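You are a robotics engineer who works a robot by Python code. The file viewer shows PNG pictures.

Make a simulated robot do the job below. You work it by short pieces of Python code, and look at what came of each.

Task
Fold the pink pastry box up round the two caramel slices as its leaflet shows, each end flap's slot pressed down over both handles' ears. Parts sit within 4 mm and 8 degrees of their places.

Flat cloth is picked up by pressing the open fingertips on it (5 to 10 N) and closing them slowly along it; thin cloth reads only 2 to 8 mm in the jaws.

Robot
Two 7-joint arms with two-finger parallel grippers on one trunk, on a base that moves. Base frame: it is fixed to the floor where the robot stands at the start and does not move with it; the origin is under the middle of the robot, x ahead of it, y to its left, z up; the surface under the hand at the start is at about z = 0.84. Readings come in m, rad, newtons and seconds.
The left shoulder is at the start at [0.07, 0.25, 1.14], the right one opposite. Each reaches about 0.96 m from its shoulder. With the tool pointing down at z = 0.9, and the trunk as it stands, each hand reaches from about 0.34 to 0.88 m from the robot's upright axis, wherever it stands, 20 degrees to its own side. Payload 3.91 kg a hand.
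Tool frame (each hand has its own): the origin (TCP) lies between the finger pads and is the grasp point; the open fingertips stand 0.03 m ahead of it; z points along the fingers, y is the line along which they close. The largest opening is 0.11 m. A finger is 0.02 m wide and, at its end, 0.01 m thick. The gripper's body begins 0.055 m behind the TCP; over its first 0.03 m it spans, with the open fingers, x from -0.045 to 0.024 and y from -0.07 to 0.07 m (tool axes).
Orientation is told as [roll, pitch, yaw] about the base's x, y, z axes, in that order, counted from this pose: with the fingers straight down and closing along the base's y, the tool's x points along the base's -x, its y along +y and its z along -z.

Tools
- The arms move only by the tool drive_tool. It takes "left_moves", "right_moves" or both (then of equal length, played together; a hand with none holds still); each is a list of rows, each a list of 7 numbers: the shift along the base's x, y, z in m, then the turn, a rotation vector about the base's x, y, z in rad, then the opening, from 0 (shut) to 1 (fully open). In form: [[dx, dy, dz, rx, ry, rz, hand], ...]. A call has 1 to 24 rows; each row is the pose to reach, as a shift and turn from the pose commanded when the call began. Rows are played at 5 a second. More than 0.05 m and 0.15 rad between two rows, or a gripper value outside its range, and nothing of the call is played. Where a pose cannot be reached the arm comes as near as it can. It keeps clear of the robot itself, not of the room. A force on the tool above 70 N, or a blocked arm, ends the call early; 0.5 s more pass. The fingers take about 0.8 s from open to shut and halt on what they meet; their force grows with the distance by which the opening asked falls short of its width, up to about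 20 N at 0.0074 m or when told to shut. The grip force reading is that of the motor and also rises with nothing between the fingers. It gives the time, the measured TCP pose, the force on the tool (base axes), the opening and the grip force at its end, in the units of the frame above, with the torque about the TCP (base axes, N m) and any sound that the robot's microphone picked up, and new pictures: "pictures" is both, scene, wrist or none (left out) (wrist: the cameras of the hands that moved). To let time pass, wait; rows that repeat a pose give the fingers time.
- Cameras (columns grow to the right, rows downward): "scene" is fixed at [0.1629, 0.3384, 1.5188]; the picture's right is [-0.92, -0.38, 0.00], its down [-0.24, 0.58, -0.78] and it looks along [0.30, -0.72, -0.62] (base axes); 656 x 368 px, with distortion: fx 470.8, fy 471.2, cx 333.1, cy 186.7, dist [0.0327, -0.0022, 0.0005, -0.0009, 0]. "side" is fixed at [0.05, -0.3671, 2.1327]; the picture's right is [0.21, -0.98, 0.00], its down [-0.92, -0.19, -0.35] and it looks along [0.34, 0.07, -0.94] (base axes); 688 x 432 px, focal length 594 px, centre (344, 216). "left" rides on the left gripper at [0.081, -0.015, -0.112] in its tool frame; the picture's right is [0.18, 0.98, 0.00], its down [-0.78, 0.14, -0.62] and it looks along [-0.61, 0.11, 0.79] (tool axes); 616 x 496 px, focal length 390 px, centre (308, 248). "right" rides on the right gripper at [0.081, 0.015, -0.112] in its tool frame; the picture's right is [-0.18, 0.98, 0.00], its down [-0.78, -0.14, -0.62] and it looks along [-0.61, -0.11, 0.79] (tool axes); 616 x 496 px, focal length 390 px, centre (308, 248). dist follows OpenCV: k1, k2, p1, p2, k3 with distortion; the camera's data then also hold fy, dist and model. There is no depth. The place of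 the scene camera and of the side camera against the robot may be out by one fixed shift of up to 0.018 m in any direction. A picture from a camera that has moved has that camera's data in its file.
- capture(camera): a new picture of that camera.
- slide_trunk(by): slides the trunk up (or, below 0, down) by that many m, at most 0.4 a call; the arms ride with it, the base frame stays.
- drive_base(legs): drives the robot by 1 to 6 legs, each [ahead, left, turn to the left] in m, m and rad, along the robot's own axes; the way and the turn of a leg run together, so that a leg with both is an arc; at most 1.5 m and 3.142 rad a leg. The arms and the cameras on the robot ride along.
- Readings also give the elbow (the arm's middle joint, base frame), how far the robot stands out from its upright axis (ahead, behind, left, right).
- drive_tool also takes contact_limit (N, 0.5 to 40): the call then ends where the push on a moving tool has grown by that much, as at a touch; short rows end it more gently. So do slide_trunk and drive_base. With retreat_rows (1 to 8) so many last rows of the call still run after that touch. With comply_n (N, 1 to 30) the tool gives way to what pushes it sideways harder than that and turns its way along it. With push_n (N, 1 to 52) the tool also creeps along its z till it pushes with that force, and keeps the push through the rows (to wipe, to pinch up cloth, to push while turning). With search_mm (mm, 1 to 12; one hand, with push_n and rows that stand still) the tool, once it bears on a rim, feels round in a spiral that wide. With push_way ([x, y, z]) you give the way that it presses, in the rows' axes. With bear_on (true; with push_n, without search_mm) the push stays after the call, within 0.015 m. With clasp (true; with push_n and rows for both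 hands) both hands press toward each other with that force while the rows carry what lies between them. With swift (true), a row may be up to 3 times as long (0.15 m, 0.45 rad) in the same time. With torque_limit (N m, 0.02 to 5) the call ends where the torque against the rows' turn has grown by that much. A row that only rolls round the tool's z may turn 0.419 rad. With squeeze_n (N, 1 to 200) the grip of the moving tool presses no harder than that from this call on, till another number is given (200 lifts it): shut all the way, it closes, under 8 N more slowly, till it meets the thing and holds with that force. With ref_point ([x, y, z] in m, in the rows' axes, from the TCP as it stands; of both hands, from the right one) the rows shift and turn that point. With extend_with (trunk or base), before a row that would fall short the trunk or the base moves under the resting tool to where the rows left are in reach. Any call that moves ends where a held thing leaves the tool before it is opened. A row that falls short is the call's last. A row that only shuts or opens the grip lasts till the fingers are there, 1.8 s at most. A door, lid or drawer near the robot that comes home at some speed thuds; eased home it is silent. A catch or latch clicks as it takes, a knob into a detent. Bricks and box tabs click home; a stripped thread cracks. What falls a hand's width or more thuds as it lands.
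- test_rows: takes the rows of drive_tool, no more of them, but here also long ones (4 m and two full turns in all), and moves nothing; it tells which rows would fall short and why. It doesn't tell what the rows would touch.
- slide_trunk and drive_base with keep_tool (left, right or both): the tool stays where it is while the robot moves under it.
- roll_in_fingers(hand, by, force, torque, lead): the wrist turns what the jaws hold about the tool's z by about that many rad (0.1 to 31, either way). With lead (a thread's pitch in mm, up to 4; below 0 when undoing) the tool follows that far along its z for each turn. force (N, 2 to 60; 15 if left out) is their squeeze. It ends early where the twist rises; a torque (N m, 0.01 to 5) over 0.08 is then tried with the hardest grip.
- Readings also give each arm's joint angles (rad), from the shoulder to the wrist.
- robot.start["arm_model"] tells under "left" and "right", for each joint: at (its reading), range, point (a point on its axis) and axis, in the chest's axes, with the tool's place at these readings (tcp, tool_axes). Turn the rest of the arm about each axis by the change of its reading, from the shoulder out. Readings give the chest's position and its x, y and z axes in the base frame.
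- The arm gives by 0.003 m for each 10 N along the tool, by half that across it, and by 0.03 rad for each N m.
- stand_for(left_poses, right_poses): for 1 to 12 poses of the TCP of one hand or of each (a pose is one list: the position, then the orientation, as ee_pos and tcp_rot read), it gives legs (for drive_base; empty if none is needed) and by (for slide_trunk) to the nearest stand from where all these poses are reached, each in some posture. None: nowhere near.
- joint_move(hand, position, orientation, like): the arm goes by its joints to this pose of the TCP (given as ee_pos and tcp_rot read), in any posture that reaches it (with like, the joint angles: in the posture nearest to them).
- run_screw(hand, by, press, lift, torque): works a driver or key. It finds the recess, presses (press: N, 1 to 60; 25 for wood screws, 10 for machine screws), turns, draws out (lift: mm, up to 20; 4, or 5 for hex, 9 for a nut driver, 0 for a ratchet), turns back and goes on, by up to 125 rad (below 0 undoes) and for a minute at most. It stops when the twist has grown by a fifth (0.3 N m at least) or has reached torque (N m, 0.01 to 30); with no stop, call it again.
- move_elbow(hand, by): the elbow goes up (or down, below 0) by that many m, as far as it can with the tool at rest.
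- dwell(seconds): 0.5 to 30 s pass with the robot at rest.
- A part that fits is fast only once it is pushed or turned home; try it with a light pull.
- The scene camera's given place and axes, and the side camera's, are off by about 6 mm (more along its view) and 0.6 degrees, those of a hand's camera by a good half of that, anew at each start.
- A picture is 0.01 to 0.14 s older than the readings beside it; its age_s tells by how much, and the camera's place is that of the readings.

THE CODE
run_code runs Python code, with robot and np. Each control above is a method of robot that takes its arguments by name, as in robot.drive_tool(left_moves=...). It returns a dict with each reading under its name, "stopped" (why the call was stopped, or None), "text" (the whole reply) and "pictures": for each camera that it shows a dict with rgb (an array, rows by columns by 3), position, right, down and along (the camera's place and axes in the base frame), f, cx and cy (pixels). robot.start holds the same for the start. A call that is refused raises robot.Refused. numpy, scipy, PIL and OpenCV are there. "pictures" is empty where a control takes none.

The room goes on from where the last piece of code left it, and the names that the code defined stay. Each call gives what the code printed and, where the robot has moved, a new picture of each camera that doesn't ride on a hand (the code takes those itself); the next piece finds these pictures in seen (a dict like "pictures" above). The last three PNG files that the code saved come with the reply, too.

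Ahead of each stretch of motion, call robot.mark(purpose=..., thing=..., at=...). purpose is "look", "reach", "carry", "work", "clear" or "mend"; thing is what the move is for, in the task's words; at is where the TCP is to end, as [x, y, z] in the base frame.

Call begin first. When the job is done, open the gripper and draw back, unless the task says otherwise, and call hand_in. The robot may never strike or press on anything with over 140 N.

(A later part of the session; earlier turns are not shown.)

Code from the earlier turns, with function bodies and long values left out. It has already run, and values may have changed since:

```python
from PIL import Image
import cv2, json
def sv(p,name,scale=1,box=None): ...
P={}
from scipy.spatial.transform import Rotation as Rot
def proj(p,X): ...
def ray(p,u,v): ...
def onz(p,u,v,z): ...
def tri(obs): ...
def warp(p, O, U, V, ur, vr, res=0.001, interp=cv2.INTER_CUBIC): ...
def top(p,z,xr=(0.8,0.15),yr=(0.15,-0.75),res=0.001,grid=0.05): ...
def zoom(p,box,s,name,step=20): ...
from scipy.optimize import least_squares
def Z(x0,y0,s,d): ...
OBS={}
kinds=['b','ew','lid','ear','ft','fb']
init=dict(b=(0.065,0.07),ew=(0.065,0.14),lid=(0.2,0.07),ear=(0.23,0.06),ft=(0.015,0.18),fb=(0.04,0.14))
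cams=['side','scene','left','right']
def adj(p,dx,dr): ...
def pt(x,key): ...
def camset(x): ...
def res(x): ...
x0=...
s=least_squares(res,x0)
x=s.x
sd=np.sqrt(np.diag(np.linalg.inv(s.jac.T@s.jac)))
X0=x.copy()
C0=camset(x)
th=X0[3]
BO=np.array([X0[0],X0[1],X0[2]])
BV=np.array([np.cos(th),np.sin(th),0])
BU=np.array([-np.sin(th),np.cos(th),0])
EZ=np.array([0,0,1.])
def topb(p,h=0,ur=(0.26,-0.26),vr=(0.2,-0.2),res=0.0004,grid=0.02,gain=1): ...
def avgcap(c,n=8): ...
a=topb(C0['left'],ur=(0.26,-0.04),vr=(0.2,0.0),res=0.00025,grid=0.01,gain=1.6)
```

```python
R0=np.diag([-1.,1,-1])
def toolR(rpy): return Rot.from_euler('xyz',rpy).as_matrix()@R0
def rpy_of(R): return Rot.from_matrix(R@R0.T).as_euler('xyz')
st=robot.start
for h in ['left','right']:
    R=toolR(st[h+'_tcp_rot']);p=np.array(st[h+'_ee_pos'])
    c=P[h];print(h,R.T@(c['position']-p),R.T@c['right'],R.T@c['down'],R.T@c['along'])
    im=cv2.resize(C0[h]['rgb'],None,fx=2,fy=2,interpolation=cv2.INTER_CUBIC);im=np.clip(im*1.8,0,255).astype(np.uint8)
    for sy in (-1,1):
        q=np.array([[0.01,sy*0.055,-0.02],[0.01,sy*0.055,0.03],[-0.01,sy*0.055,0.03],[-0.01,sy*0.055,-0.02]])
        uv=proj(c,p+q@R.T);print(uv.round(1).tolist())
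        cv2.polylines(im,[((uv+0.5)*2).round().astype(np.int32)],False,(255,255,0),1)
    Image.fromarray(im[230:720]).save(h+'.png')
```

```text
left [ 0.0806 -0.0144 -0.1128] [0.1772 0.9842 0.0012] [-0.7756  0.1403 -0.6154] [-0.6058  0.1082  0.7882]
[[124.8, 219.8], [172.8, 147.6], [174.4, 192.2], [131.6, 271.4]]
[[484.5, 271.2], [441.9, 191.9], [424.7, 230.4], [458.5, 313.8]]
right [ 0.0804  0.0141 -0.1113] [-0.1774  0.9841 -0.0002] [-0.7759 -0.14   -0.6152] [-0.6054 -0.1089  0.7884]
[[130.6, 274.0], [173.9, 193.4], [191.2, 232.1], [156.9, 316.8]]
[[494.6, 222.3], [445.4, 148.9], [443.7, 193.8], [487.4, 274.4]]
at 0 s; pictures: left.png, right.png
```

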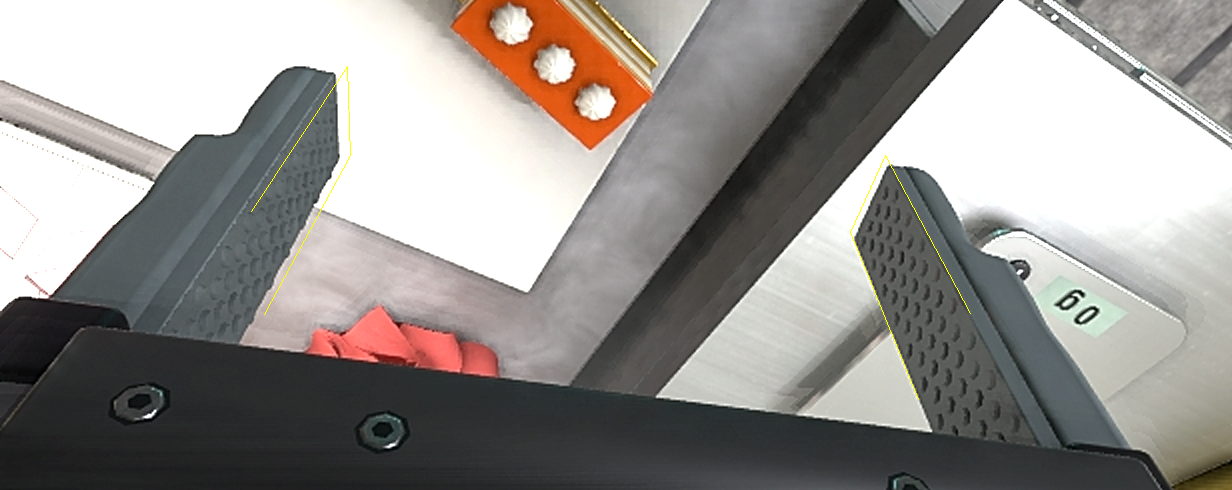

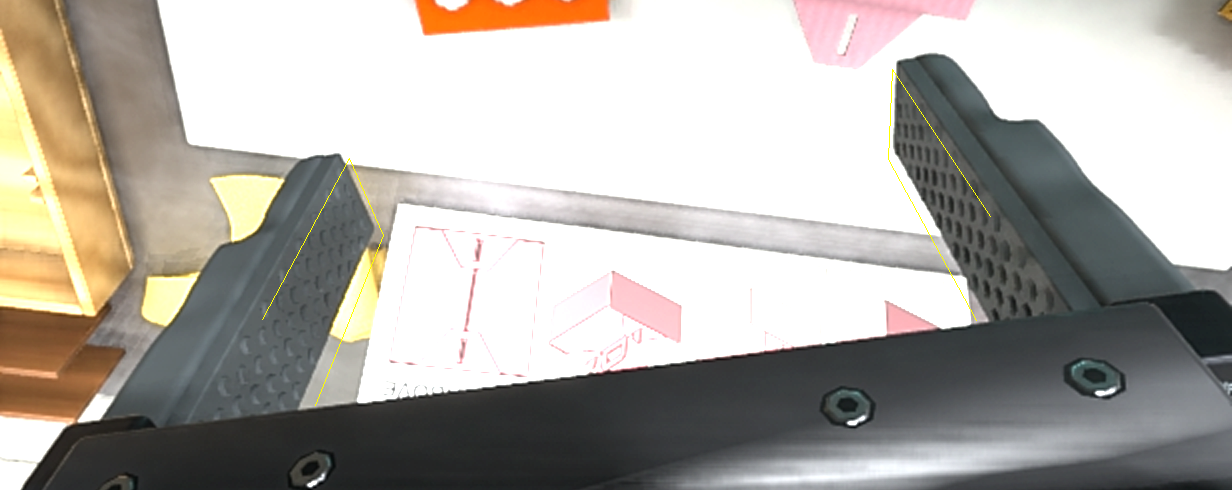

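```python
from scipy.spatial.transform import Slerp
CMD={h:[np.array(st[h+'_ee_pos']),toolR(st[h+'_tcp_rot']),1.0] for h in ['left','right']}
LAST=st
def B(u,v,z): return BO+u/1000*BU+v/1000*BV+z/1000*EZ
def toB(p):
    d=np.asarray(p)-BO;return np.array([d@BU,d@BV,d[2]])*1000
def Ryaw(y): return toolR([0,0,y])
def rot(ax,a): return Rot.from_rotvec(np.asarray(ax,float)*a).as_matrix()
def row(h,p,R,o): return list(map(float,np.r_[p-CMD[h][0],Rot.from_matrix(R@CMD[h][1].T).as_rotvec(),o]))
def ease(t): return t*t*(3-2*t)
def seg(a,b,n,e=True):
    sl=Slerp([0,1],Rot.from_matrix([a[1],b[1]]));out=[]
    for i in range(1,n+1):
        t=i/n;t=(0.5*t+0.5*ease(t)) if e else t
        out.append([a[0]+(b[0]-a[0])*t,sl(t).as_matrix(),a[2]+(b[2]-a[2])*t])
    return out
def nrows(a,b,dl=0.035,da=0.11):
    return int(max(1,np.ceil(np.linalg.norm(b[0]-a[0])/dl),np.ceil(Rot.from_matrix(b[1]@a[1].T).magnitude()/da)))
def test(left=None,right=None):
    kw={}
    if left: kw['left_moves']=[row('left',*q) for q in left]
    if right: kw['right_moves']=[row('right',*q) for q in right]
    return robot.test_rows(**kw)['text']
TH=X0[3]
yL=X0[18];yR=X0[21]
SL=np.array([X0[16],X0[17],BO[2]]);SR=np.array([X0[19],X0[20],BO[2]])
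RL=Ryaw(TH-np.pi/2);RR=Ryaw(TH+np.pi/2)
L=[[SL+0.11*EZ,Ryaw(yL),1],[SL+0.04*EZ,Ryaw(yL),1],[B(31,0,60),RL,1],[B(31,0,38),RL,1],[B(222,0,60),RL,1],[B(222,0,30),RL,1]]
for a in (20,45,60): L.append([B(100,0,130),rot(BV,np.radians(a))@RL,1])
L.append([B(-10,0,110),rot(BV,np.radians(60))@RL,1])
print(test(left=L))
Rr=[[SR+0.11*EZ,Ryaw(yR),1],[SR+0.04*EZ,Ryaw(yR),1],[B(-31,0,60),RR,1],[B(-31,0,38),RR,1],[B(-222,0,60),RR,1],[B(-222,0,30),RR,1]]
for a in (20,45,60): Rr.append([B(-100,0,130),rot(BV,-np.radians(a))@RR,1])
Rr.append([B(10,0,110),rot(BV,-np.radians(60))@RR,1])
print(test(right=Rr))
print(rot(BV,0.5)@BU)
```

```text
left hand would fall short: row 3, 4, 5, 6, 7, 8, 9, 10 (row 3: joint 7 at its end (1 is at the shoulder); short by 0.083 m and 0.419 rad; no clear posture reaches the last pose from here; it does with the base -0.212 m ahead and -0.212 to the left; with extend_with the robot looks for a place from which the rows are in reach)
right hand would fall short: row 10 (row 10: joint 1, 2, 6 at its end (1 is at the shoulder); short by 0.032 m and 0.0 rad; another posture of the arm reaches the last pose; with extend_with the robot looks for a place from which the rows are in reach)
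[0.2861 0.8296 0.4794]
at 0 s; pictures: scene, side
```

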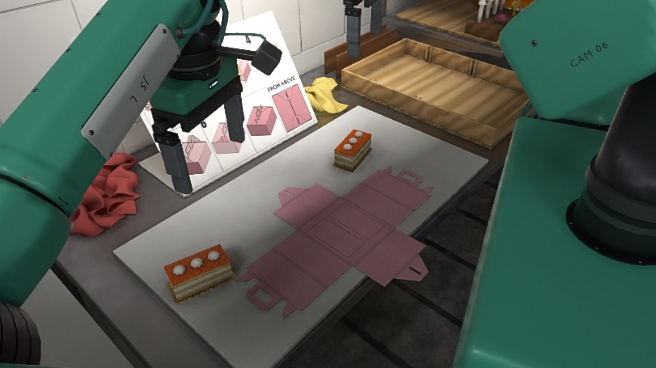

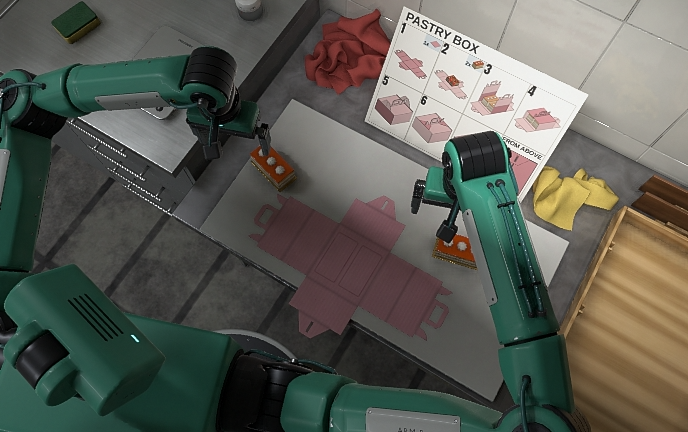

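```python
AM=robot.start['arm_model']
def fk(h,q,full=False):
    m=AM[h];R=np.eye(3);t=np.zeros(3);pts=[];axs=[]
    for i in range(7):
        a=np.array(m['axis'][i]);a=a/np.linalg.norm(a);p=np.array(m['point'][i])
        pts.append(R@p+t);axs.append(R@a)
        Ri=rot(a,q[i]-m['at'][i]);t=t+R@(p-Ri@p);R=R@Ri
    T=np.array(m['tool_axes']).T;U,_,Vt=np.linalg.svd(T);T=U@Vt
    p=R@np.array(m['tcp'])+t
    return (p,R@T,np.array(pts),np.array(axs)) if full else (p,R@T)
def ik_path(h,q0,poses,stand,zc=1.14):
    Rb=rot(EZ,stand[2]);tb=np.array([stand[0],stand[1],zc]);q=np.array(q0,float);rg=np.array(AM[h]['range']);out=[]
    for P_ in poses:
        pt_=Rb.T@(P_[0]-tb);Rt=Rb.T@P_[1]
        for it in range(300):
            p,R,pts,axs=fk(h,q,True)
            e=np.r_[pt_-p,0.3*Rot.from_matrix(Rt@R.T).as_rotvec()]
            n=np.linalg.norm(e)
            if n<2e-4 and it>20: break
            if n>0.02: e=e*0.02/n
            J=np.vstack([np.cross(axs,p-pts).T,0.3*axs.T]);Jp=J.T@np.linalg.inv(J@J.T+1e-4*np.eye(6))
            mid=rg.mean(1);half=(rg[:,1]-rg[:,0])/2;g=-0.05*((q-mid)/half)**5
            q=np.clip(q+Jp@e+(np.eye(7)-Jp@J)@g,rg[:,0],rg[:,1])
        out.append((q.copy(),n,Rb@pts[3]+tb))
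    return out
def tl(yaw,tu=0,tv=0):
    # yaw relative to box (deg); wrist leans toward +u by tu, toward +v by tv (deg)
    return rot(BU,np.radians(tv))@rot(BV,-np.radians(tu))@Ryaw(TH+np.radians(yaw))
print(tl(0,30,0)[:,2]@np.c_[BU,BV,EZ],tl(0,0,30)[:,2]@np.c_[BU,BV,EZ])
stand=np.r_[B(0,-580,0)[:2],TH];print(stand)
L=[CMD['left'],[SL+0.11*EZ,Ryaw(yL)],[SL+0.04*EZ,Ryaw(yL)],[B(150,50,120),tl(40)],[B(31,0,38),tl(90)],[B(235,0,30),tl(90,30)],[B(100,0,180),tl(90)],[B(-10,0,130),tl(90,-20)],[B(0,0,120),tl(180,0,25)],[B(0,0,120),tl(90)],[B(0,0,120),tl(0,0,-25)],[B(0,-200,10),tl(0,0,-45)],[B(0,170,30),tl(0,0,30)]]
for o in ik_path('left',st['left_joint angles'],L,stand): print(o[0].round(2),round(o[1],4),toB(o[2]).round(0))
Rr=[CMD['right'],[SR+0.11*EZ,Ryaw(yR)],[SR+0.04*EZ,Ryaw(yR)],[B(-31,0,38),tl(90)],[B(-235,0,30),tl(90,-30)],[B(-100,0,180),tl(90)],[B(10,0,130),tl(90,20)],[B(0,0,120),tl(0,0,25)],[B(0,0,120),tl(0,0,-25)],[B(0,-200,10),tl(0,0,-45)],[B(0,170,30),tl(0,0,30)],[B(-235,0,30),tl(-90,-30)],[B(10,0,130),tl(-90,20)]]
print()
for o in ik_path('right',st['right_joint angles'],Rr,stand): print(o[0].round(2),round(o[1],4),toB(o[2]).round(0))
print(robot.stand_for(right_poses=[list(B(0,-200,10))+list(rpy_of(tl(0,0,-45))),list(B(0,170,30))+list(rpy_of(tl(0,0,30)))])['text'])
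```

```text
[-0.5    0.    -0.866] [-0.    -0.5   -0.866]
[-0.1497 -0.0985 -0.3321]
[ 1.89  0.74 -1.46  1.56 -1.33  1.9  -1.94] 0.0 [ 508. -222.  385.]
[ 1.63  0.68 -1.63  1.37 -1.52  1.56 -2.74] 0.0 [ 489. -191.  304.]
[ 1.54  0.68 -1.67  1.36 -1.57  1.45 -2.74] 0.0 [ 487. -189.  274.]
[ 1.67  0.57 -1.66  1.57 -1.49  1.54 -1.45] 0.0 [ 450. -167.  319.]
[ 1.58  0.35 -1.74  1.61 -1.56  1.41 -0.31] 0.0 [ 372. -132.  288.]
[ 1.37  0.98 -1.54  1.74 -1.29  1.11 -0.92] 0.0 [ 572. -277.  239.]
[ 1.78  0.52 -1.64  1.69 -1.38  1.59 -0.4 ] 0.0 [ 432. -164.  360.]
[ 1.81  0.09 -1.84  1.42 -1.39  1.7  -0.29] 0.0 [ 267. -124.  377.]
[ 1.77  0.17 -1.89  1.26 -0.92  1.6   1.  ] 0.0001 [ 302. -123.  361.]
[ 1.77  0.28 -1.77  1.57 -1.38  1.43 -0.31] 0.0 [ 343. -131.  359.]
[ 1.85  0.3  -1.87  1.83 -1.81  1.28 -1.55] 0.0 [ 353. -140.  387.]
[ 1.69  0.01 -2.14  2.33 -2.42  1.69 -0.67] 0.0 [ 239. -115.  323.]
[ 1.46 -0.4  -1.63  0.03 -1.46  1.95 -3.  ] 0.0917 [ 110. -141.  248.]

[-0.96  2.57  1.15  1.24  2.15 -1.62  0.4 ] 0.1076 [-450. -226.  479.]
[-1.15  2.57  0.93  1.22  2.08 -1.25  0.4 ] 0.1178 [-452. -195.  417.]
[-1.15  2.57  0.86  1.24  2.07 -1.12  0.4 ] 0.1542 [-453. -195.  416.]
[-1.15  2.57  0.94  1.7   1.9  -1.01 -0.34] 0.1764 [-452. -195.  417.]
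[-1.15  2.34  0.72  1.74  2.4  -0.72 -1.23] 0.0032 [-527. -246.  391.]
[-1.06  2.57  1.09  1.7   2.01 -1.3  -0.5 ] 0.0617 [-451. -208.  448.]
[-1.11  2.57  1.01  1.63  1.97 -1.41 -0.23] 0.2661 [-451. -200.  430.]
[-1.15  2.57  1.05  1.43  2.38 -1.43  0.96] 0.2204 [-451. -195.  419.]
[-1.09  2.57  1.03  1.91  1.42 -1.05  1.69] 0.1728 [-451. -203.  437.]
[-1.15  2.57  0.93  2.51  0.71 -1.76  2.77] 0.3329 [-452. -195.  417.]
[-1.15  2.57  1.04  0.92  2.39 -1.56  0.66] 0.426 [-451. -195.  419.]
[-1.15  2.34  0.7   1.74  2.41 -0.72  1.9 ] 0.0 [-526. -245.  392.]
[-1.05  2.57  0.92  1.64  2.05 -1.32  2.88] 0.2768 [-452. -209.  448.]
legs: [[0.075, 0.0, 0.0]]
by: 0.2
at 0 s; pictures: scene, side
```

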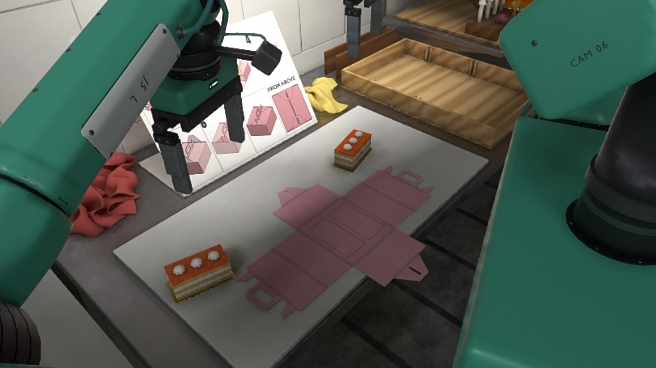

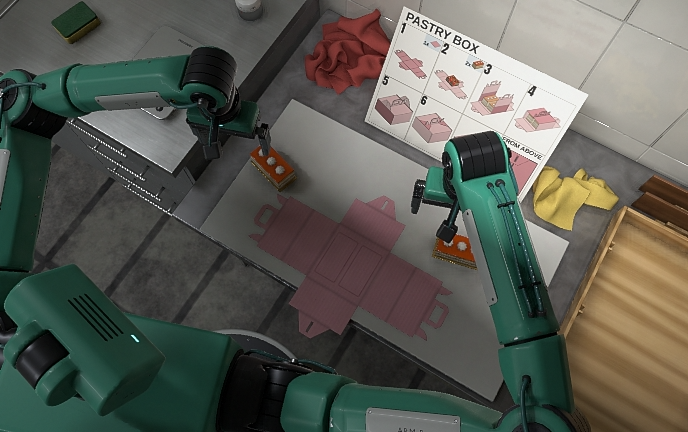

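```python
def ik(h,pose,stand,q0,zc=1.14,w=0.02,qref=None):
    Rb=rot(EZ,stand[2]);tb=np.array([stand[0],stand[1],zc]);rg=np.array(AM[h]['range'])
    pt_=Rb.T@(pose[0]-tb);Rt=Rb.T@pose[1];mid=rg.mean(1);half=(rg[:,1]-rg[:,0])/2
    def f(q):
        p,R=fk(h,q);r=np.r_[pt_-p,0.3*Rot.from_matrix(Rt@R.T).as_rotvec(),0.002*((q-mid)/half)**3]
        return r if qref is None else np.r_[r,0.001*(q-qref)]
    s=least_squares(f,np.clip(q0,rg[:,0]+1e-3,rg[:,1]-1e-3),bounds=(rg[:,0],rg[:,1]))
    p,R,pts,axs=fk(h,s.x,True)
    return s.x,np.linalg.norm(s.fun[:6]),Rb@pts[3]+tb
qs=np.array(st['right_joint angles'])
stand=np.r_[B(0,-570,0)[:2],TH]
for q0 in ([1.5,0.6,1.6,1.4,-1.6,-1.5,0],[1.5,0.6,1.6,1.4,1.5,1.5,2.5],[1.5,0.6,1.6,1.4,1.5,1.5,-2.5],[1.5,0.6,-1.6,1.4,1.5,-1.5,0],[1.5,0.6,-1.6,1.4,-1.5,1.5,2]):
    q,e,el=ik('right',[SR+0.13*EZ,Ryaw(yR)],stand,np.array(q0,float))
    print(q.round(2),round(e,4),toB(el).round(0))
    if e<0.003:
        ps=np.array([fk('right',qs+(q-qs)*t)[0] for t in np.linspace(0,1,9)]);print(ps.round(2).tolist())
```

```text
[ 2.08 -0.4   2.57  1.17 -2.37 -1.18 -0.57] 0.011 [-101. -171.  455.]
[ 2.08 -0.4   2.57  1.17  0.78  1.18  2.57] 0.0109 [-101. -171.  455.]
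[ 1.63 -0.14  2.57  0.03  0.55  1.77 -3.  ] 0.1273 [-202. -106.  293.]
[ 1.69  0.5  -1.7   1.22  1.69 -1.54  0.48] 0.0 [-423. -146.  328.]
[[0.43, -0.45, 0.06], [0.43, -0.52, 0.02], [0.45, -0.55, -0.05], [0.48, -0.54, -0.12], [0.54, -0.49, -0.17], [0.59, -0.41, -0.2], [0.64, -0.33, -0.21], [0.68, -0.25, -0.19], [0.72, -0.2, -0.16]]
[ 1.99  0.24 -2.57  0.95 -0.53  1.26  3.  ] 0.0793 [-333. -141.  433.]
at 0 s; pictures: none, as the robot has not moved
```

```python
def show(r,hands=('left','right')):
    global LAST
    LAST=r
    print('t',r['time'],'stopped:',r['stopped'])
    for h in hands:
        if h+'_ee_pos' in r:
            R=toolR(r[h+'_tcp_rot']);M=np.c_[BU,BV,EZ]
            print(h,'B',toB(r[h+'_ee_pos']).round(1),'z',(R[:,2]@M).round(3),'y',(R[:,1]@M).round(3),'F',(np.array(r[h+'_contact_force'])@M).round(2),'T',(np.array(r[h+'_wrist_torque'])@M).round(3),'w',r[h+'_grip_width'],'g',r[h+'_finger_force'],'q',np.round(r[h+'_joint angles'],2))
    keys=set(robot.start.keys())
    for ln in r['text'].split('\n'):
        if ln.split(':')[0] not in keys: print('  >',ln)
cur=np.array(st['robot x, y, heading']);d=rot(EZ,-cur[2])[:2,:2]@(stand[:2]-cur[:2]);t=stand[2]-cur[2]
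A=np.array([[np.sin(t)/t,-(1-np.cos(t))/t],[(1-np.cos(t))/t,np.sin(t)/t]]);al=np.linalg.solve(A,d);print(al,t)
robot.mark(purpose='reach',thing='caramel slices',at=list(map(float,st['left_ee_pos'])))
r=robot.drive_base(legs=[[float(al[0]),float(al[1]),float(t)]],keep_tool='left')
print(r['text']);show(r)
```

```text
[-0.1187 -0.1239] -0.3270698513162153
time: 4.1
left_ee_pos: [0.4961, -0.0532, 1.175]
left_tcp_rot: [0.004, 0.003, -0.007]
left_contact_force: [-0.3, 1.3, -0.3]
left_wrist_torque: [0.0, 0.01, -0.01]
left_grip_width: 0.1101
left_finger_force: 0.0
left_joint angles: [1.772, 0.749, -1.251, 1.62, -1.384, 2.016, -1.881]
left_elbow: [0.3762, 0.2619, 1.2063]
right_ee_pos: [0.1242, -0.6753, 1.1931]
right_tcp_rot: [0.0, 0.003, -0.329]
right_contact_force: [-0.3, 0.9, 0.5]
right_wrist_torque: [0.0, 0.01, 0.02]
right_grip_width: 0.1103
right_finger_force: 0.0
right_joint angles: [-0.007, 2.086, 0.311, 1.89, 2.155, -1.662, 0.429]
right_elbow: [-0.2454, -0.6945, 1.3378]
trunk travel left (down, up): [-0.572, 0.368]
robot x, y, heading: [-0.1373, -0.1041, -0.333]
stands out: [0.642, 0.29, 0.59, 0.681]
chest position: [-0.1359, -0.1038, 1.1357]
chest axes: [[0.9456, -0.3252, -0.0029], [0.3252, 0.9456, 0.0008], [0.0025, -0.0017, 1.0]]
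t 4.1 stopped: None
left B [253.3  15.8 320.8] z [ 0.003 -0.004 -1.   ] y [ 0.948 -0.319  0.004] F [ 1.13 -0.71 -0.3 ] T [ 0.009 -0.003 -0.01 ] w 0.1101 g 0.0 q [ 1.77  0.75 -1.25  1.62 -1.38  2.02 -1.88]
right B [-456.  -133.   338.9] z [-0.    -0.003 -1.   ] y [ 1.    -0.003 -0.   ] F [ 0.75 -0.58  0.5 ] T [ 0.009 -0.003  0.02 ] w 0.1103 g 0.0 q [-0.01  2.09  0.31  1.89  2.15 -1.66  0.43]
at 4 s; pictures: scene, side
```

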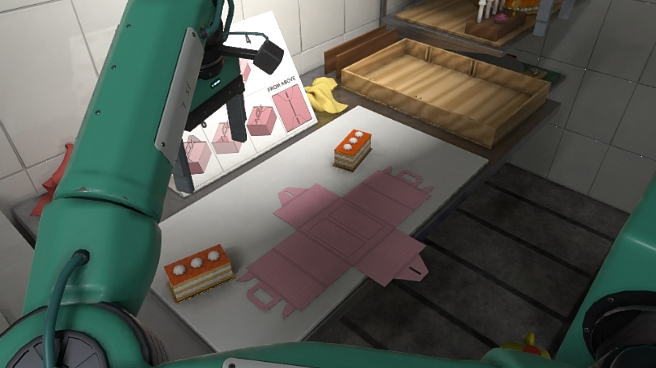

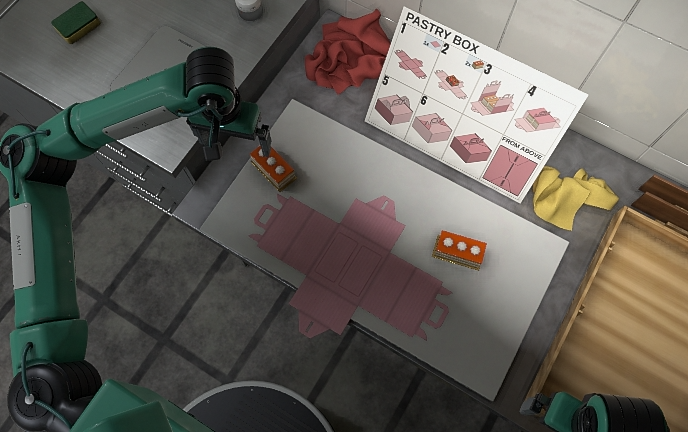

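```python
P1={c:avgcap(c,8) for c in cams}
src=np.float32([[404,7],[588,95],[520,203],[365,121]])
Hm=cv2.getPerspectiveTransform(src,np.float32([[0,0],[1200,0],[1200,820],[0,820]]))
Image.fromarray(cv2.warpPerspective(P1['side']['rgb'],Hm,(1200,820),flags=cv2.INTER_LANCZOS4)).save('a.png')
sv(P1['right'],'b.png',1.5);sv(P1['scene'],'c.png',2)
```

```text
at 4 s; pictures: a.png, b.png, c.png
```

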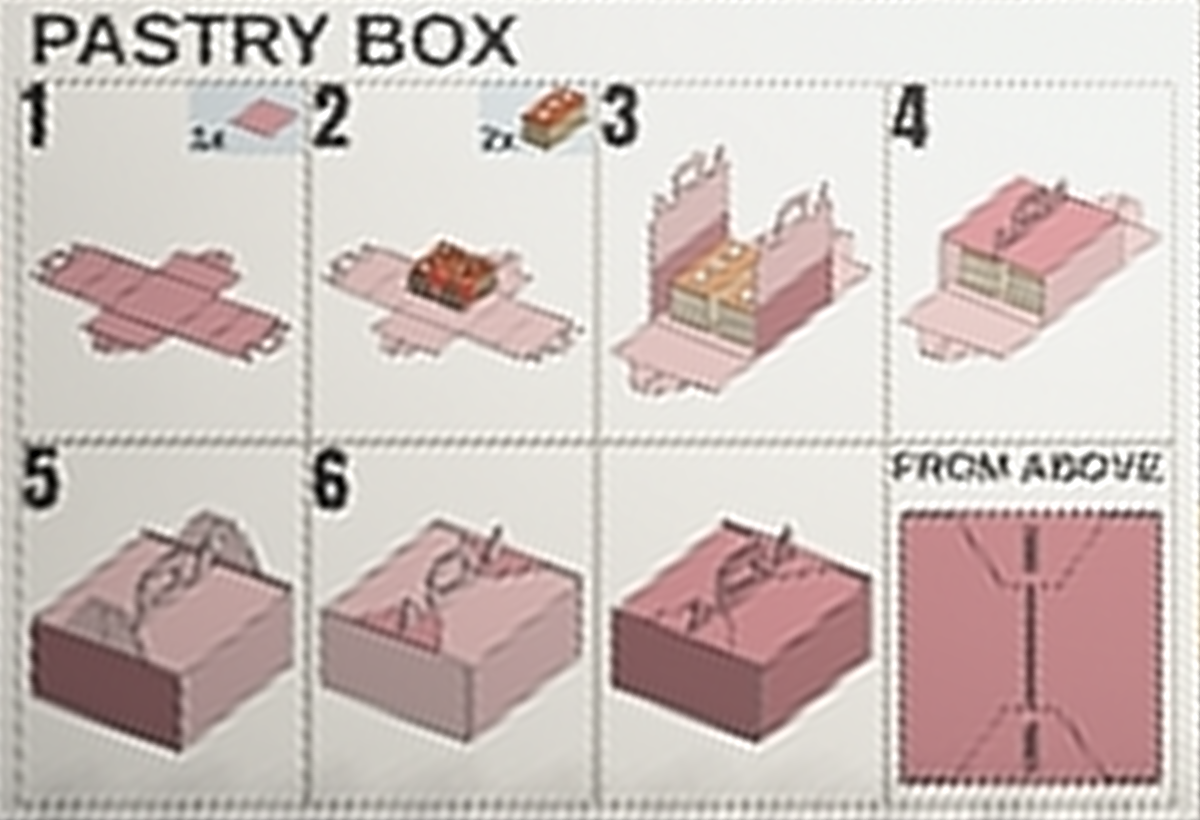

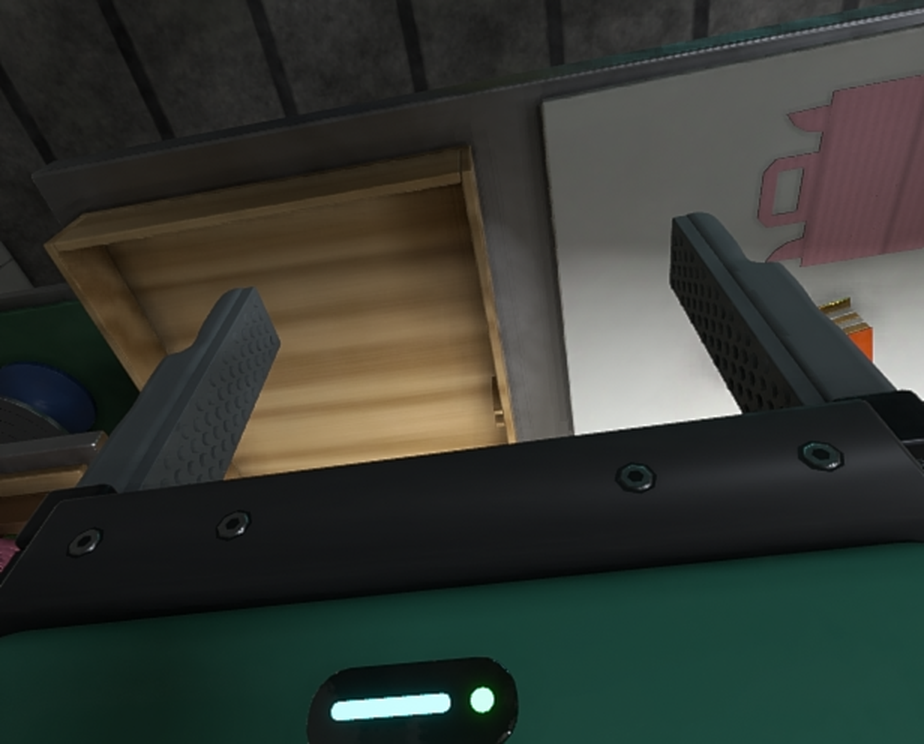

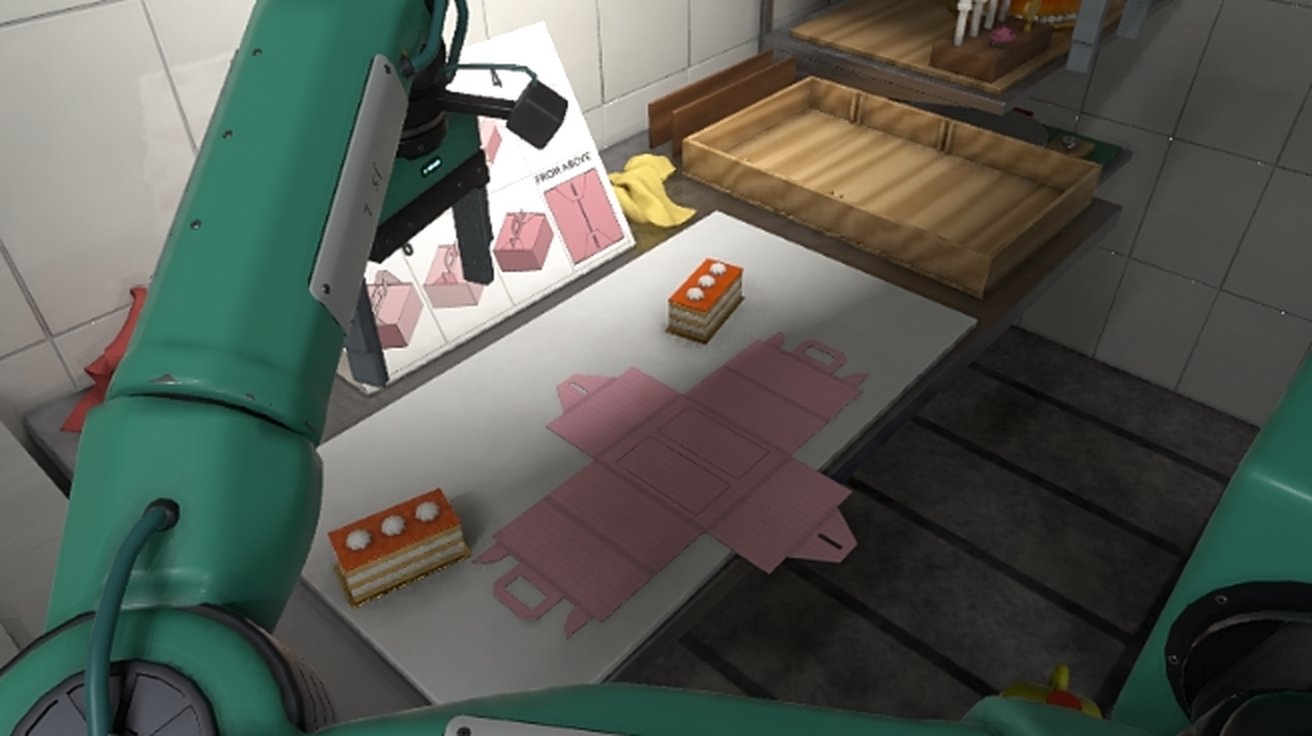

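```python
stand=np.array(LAST['robot x, y, heading']);qs=np.array(LAST['right_joint angles'])
for h in CMD: CMD[h]=[np.array(LAST[h+'_ee_pos']),toolR(LAST[h+'_tcp_rot']),1.0]
hovR=[SR+0.17*EZ,Ryaw(yR),1.0]
q,e,el=ik('right',hovR,stand,np.array([1.5,0.6,-1.6,1.4,1.5,-1.5,0]));print(q.round(2),e);qR=q
Rb=rot(EZ,stand[2]);tb=np.array([stand[0],stand[1],1.136])
for t in np.linspace(0,1,11):
    p,R,pts,_=fk('right',qs+(q-qs)*t,True);p=Rb@p+tb;R=Rb@R
    print(toB(p).round(0),(R[:,2]@np.c_[BU,BV,EZ]).round(2),toB(Rb@pts[3]+tb).round(0))
L=[[SL+0.12*EZ,Ryaw(yL),1],[SL+0.038*EZ,Ryaw(yL),1],[B(150,50,120),tl(40),1],[B(31,0,38),tl(90),1],[B(235,0,30),tl(90,30),1],[B(100,0,180),tl(90),1],[B(-10,0,130),tl(90,-20),1]]
print(test(left=L))
```

```text
[ 1.76  0.5  -1.72  1.22  1.75 -1.58  0.48] 6.95755355908217e-06
[-456. -139.  342.] [-0.  0. -1.] [-594. -481.  486.]
[-514. -141.  312.] [ 0.14  0.06 -0.99] [-623. -506.  426.]
[-548. -133.  265.] [ 0.28  0.09 -0.96] [-642. -508.  362.]
[-554. -110.  211.] [ 0.4   0.1  -0.91] [-649. -489.  301.]
[-532.  -74.  162.] [ 0.49  0.07 -0.87] [-645. -450.  251.]
[-486.  -30.  124.] [ 0.54  0.02 -0.84] [-630. -396.  217.]
[-425.   16.  102.] [ 0.55 -0.04 -0.84] [-605. -334.  204.]
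[-357.   57.   97.] [ 0.49 -0.1  -0.87] [-570. -271.  212.]
[-292.   92.  107.] [ 0.38 -0.12 -0.92] [-527. -215.  242.]
[-237.  122.  129.] [ 0.21 -0.09 -0.97] [-478. -171.  290.]
[-197.  148.  166.] [ 0.  0. -1.] [-423. -146.  350.]
every row is in reach
at 4 s; pictures: scene, side
```

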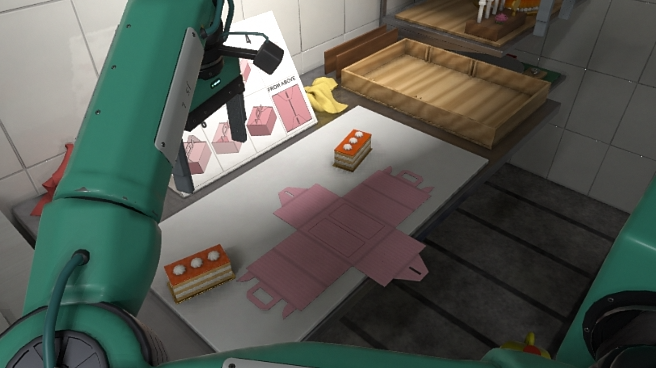

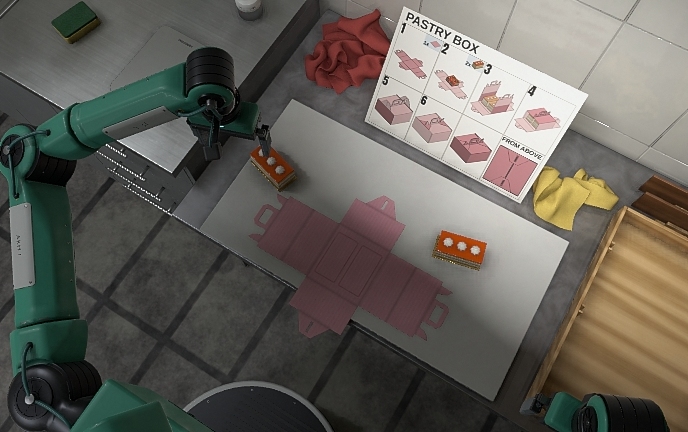

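```python
hovR=[SR+0.27*EZ-0.02*BV,Ryaw(yR),1.0]
q,e,el=ik('right',hovR,stand,qR);print(q.round(2),e)
zs=[]
for t in np.linspace(0,1,11):
    p,R,pts,_=fk('right',qs+(q-qs)*t,True);p=Rb@p+tb;R=Rb@R
    print(toB(p).round(0),(R[:,2]@np.c_[BU,BV,EZ]).round(2));zs.append(toB(p)[2])
assert min(zs)>160
robot.mark(purpose='reach',thing='right caramel slice',at=list(map(float,SR+0.038*EZ)))
try:
    r=robot.joint_move(hand='right',position=list(map(float,hovR[0])),orientation=list(map(float,rpy_of(hovR[1]))),like=list(map(float,q)))
    show(r);CMD['right']=hovR
except robot.Refused as ex: print('refused',ex)
```

```text
[ 1.95  0.49 -1.77  1.22  1.89 -1.67  0.48] 9.372246315392691e-06
[-456. -139.  342.] [-0.  0. -1.]
[-513. -144.  317.] [ 0.15  0.06 -0.99]
[-544. -138.  275.] [ 0.3   0.09 -0.95]
[-547. -114.  229.] [ 0.43  0.1  -0.9 ]
[-523.  -77.  189.] [ 0.53  0.07 -0.84]
[-476.  -31.  163.] [ 0.59  0.01 -0.81]
[-414.   14.  154.] [ 0.58 -0.06 -0.81]
[-347.   54.  162.] [ 0.52 -0.12 -0.85]
[-284.   85.  184.] [ 0.39 -0.13 -0.91]
[-232.  109.  218.] [ 0.22 -0.1  -0.97]
[-197.  128.  266.] [ 0.  0. -1.]
Traceback (most recent call last):
  File "code14", line 8, in <module>
    assert min(zs)>160
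           ^^^^^^^^^^^
AssertionError
at 4 s; pictures: none, as the robot has not moved
```

```python
robot.mark(purpose='reach',thing='right caramel slice',at=list(map(float,SR+0.038*EZ)))
try:
    r=robot.joint_move(hand='right',position=list(map(float,hovR[0])),orientation=list(map(float,rpy_of(hovR[1]))),like=list(map(float,q)))
    show(r);CMD['right']=hovR
except robot.Refused as ex: print('refused',ex)
```

```text
t 9.7 stopped: None
left B [254.4  15.9 319.7] z [ 0.003 -0.004 -1.   ] y [ 0.948 -0.319  0.004] F [0.26 0.44 0.1 ] T [ 0.009 -0.003  0.01 ] w 0.1101 g 0.1 q [ 1.77  0.75 -1.25  1.63 -1.38  2.02 -1.88]
right B [-196.1  128.3  270.3] z [ 0.004  0.003 -1.   ] y [ 0.975 -0.224  0.003] F [ 0.32 -0.   -0.1 ] T [-0.007 -0.019 -0.01 ] w 0.1103 g 0.1 q [ 1.97  0.51 -1.78  1.25  1.9  -1.67  0.5 ]
at 10 s; pictures: scene, side
```

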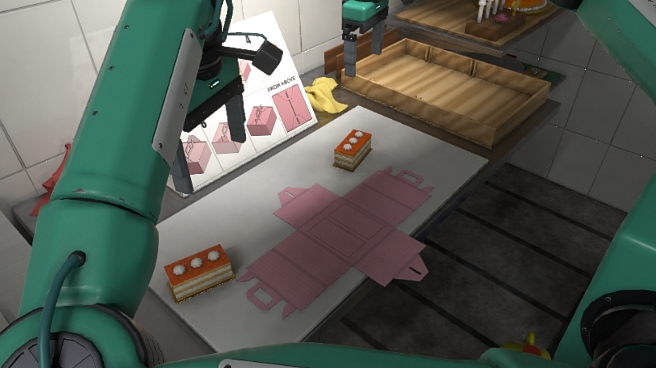

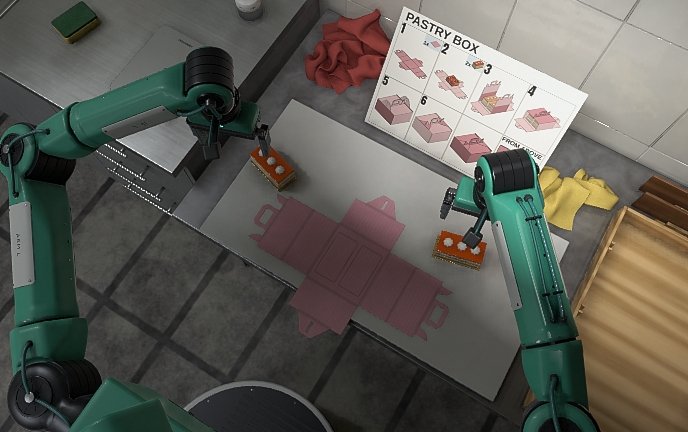

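```python
P2={'right':avgcap('right',6)}
def drive(left=None,right=None,**kw):
    if left and right:
        n=max(len(left),len(right));left=left+[left[-1]]*(n-len(left));right=right+[right[-1]]*(n-len(right))
    if left: kw['left_moves']=[row('left',*q) for q in left]
    if right: kw['right_moves']=[row('right',*q) for q in right]
    r=robot.drive_tool(**kw)
    for h,pp in (('left',left),('right',right)):
        if pp:
            if r['stopped'] or kw.get('push_n') or kw.get('comply_n'): CMD[h]=[np.array(r[h+'_ee_pos']),toolR(r[h+'_tcp_rot']),pp[-1][2]]
            else: CMD[h]=[pp[-1][0].copy(),pp[-1][1].copy(),pp[-1][2]]
    show(r,[h for h,pp in (('left',left),('right',right)) if pp])
    for h,pp in (('left',left),('right',right)):
        if pp: print('  ',h,'err',(toB(r[h+'_ee_pos'])-toB(pp[-1][0])).round(1),(Rot.from_matrix(toolR(r[h+'_tcp_rot'])@pp[-1][1].T).as_rotvec()@np.c_[BU,BV,EZ]).round(3))
    return r
def mark(purpose,thing,p): robot.mark(purpose=purpose,thing=thing,at=[float(a) for a in p])
hl=[SL+0.105*EZ,Ryaw(yL),1.0];hr=[SR+0.105*EZ,Ryaw(yR),1.0]
mark('reach','two caramel slices',SL+0.038*EZ)
r=drive(left=seg(CMD['left'],hl,9),right=seg(CMD['right'],hr,9))
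P3={c:avgcap(c,6) for c in ['left','right']}
sv(P3['left'],'a.png',2);sv(P3['right'],'b.png',2);sv(P2['right'],'c.png',2)
```

```text
t 12.6 stopped: None
left B [269.5 106.5 106.9] z [-0.003 -0.002 -1.   ] y [ 0.96   0.281 -0.003] F [-0.25  0.19  1.4 ] T [ 0.025 -0.019 -0.01 ] w 0.1101 g 0.0 q [ 1.59  0.73 -1.56  1.46 -1.56  1.6  -2.69]
right B [-195.9  148.   103.5] z [ 0.004  0.002 -1.   ] y [ 0.975 -0.224  0.003] F [ 0.88 -0.52 -0.2 ] T [-0.013 -0.006 -0.02 ] w 0.1103 g 0.0 q [ 1.75  0.51 -1.86  1.28  1.78 -1.43  0.5 ]
  > left joints allow a turn about the tool's z of: [0.175, -5.585]
  > right joints allow a turn about the tool's z of: [2.618, -3.491]
   left err [ 1.  -0.5  1.9] [ 0.002 -0.003  0.004]
   right err [ 0.9 -0.  -1.5] [-0.002  0.004  0.   ]
at 13 s; pictures: scene, side, a.png, b.png, c.png
```

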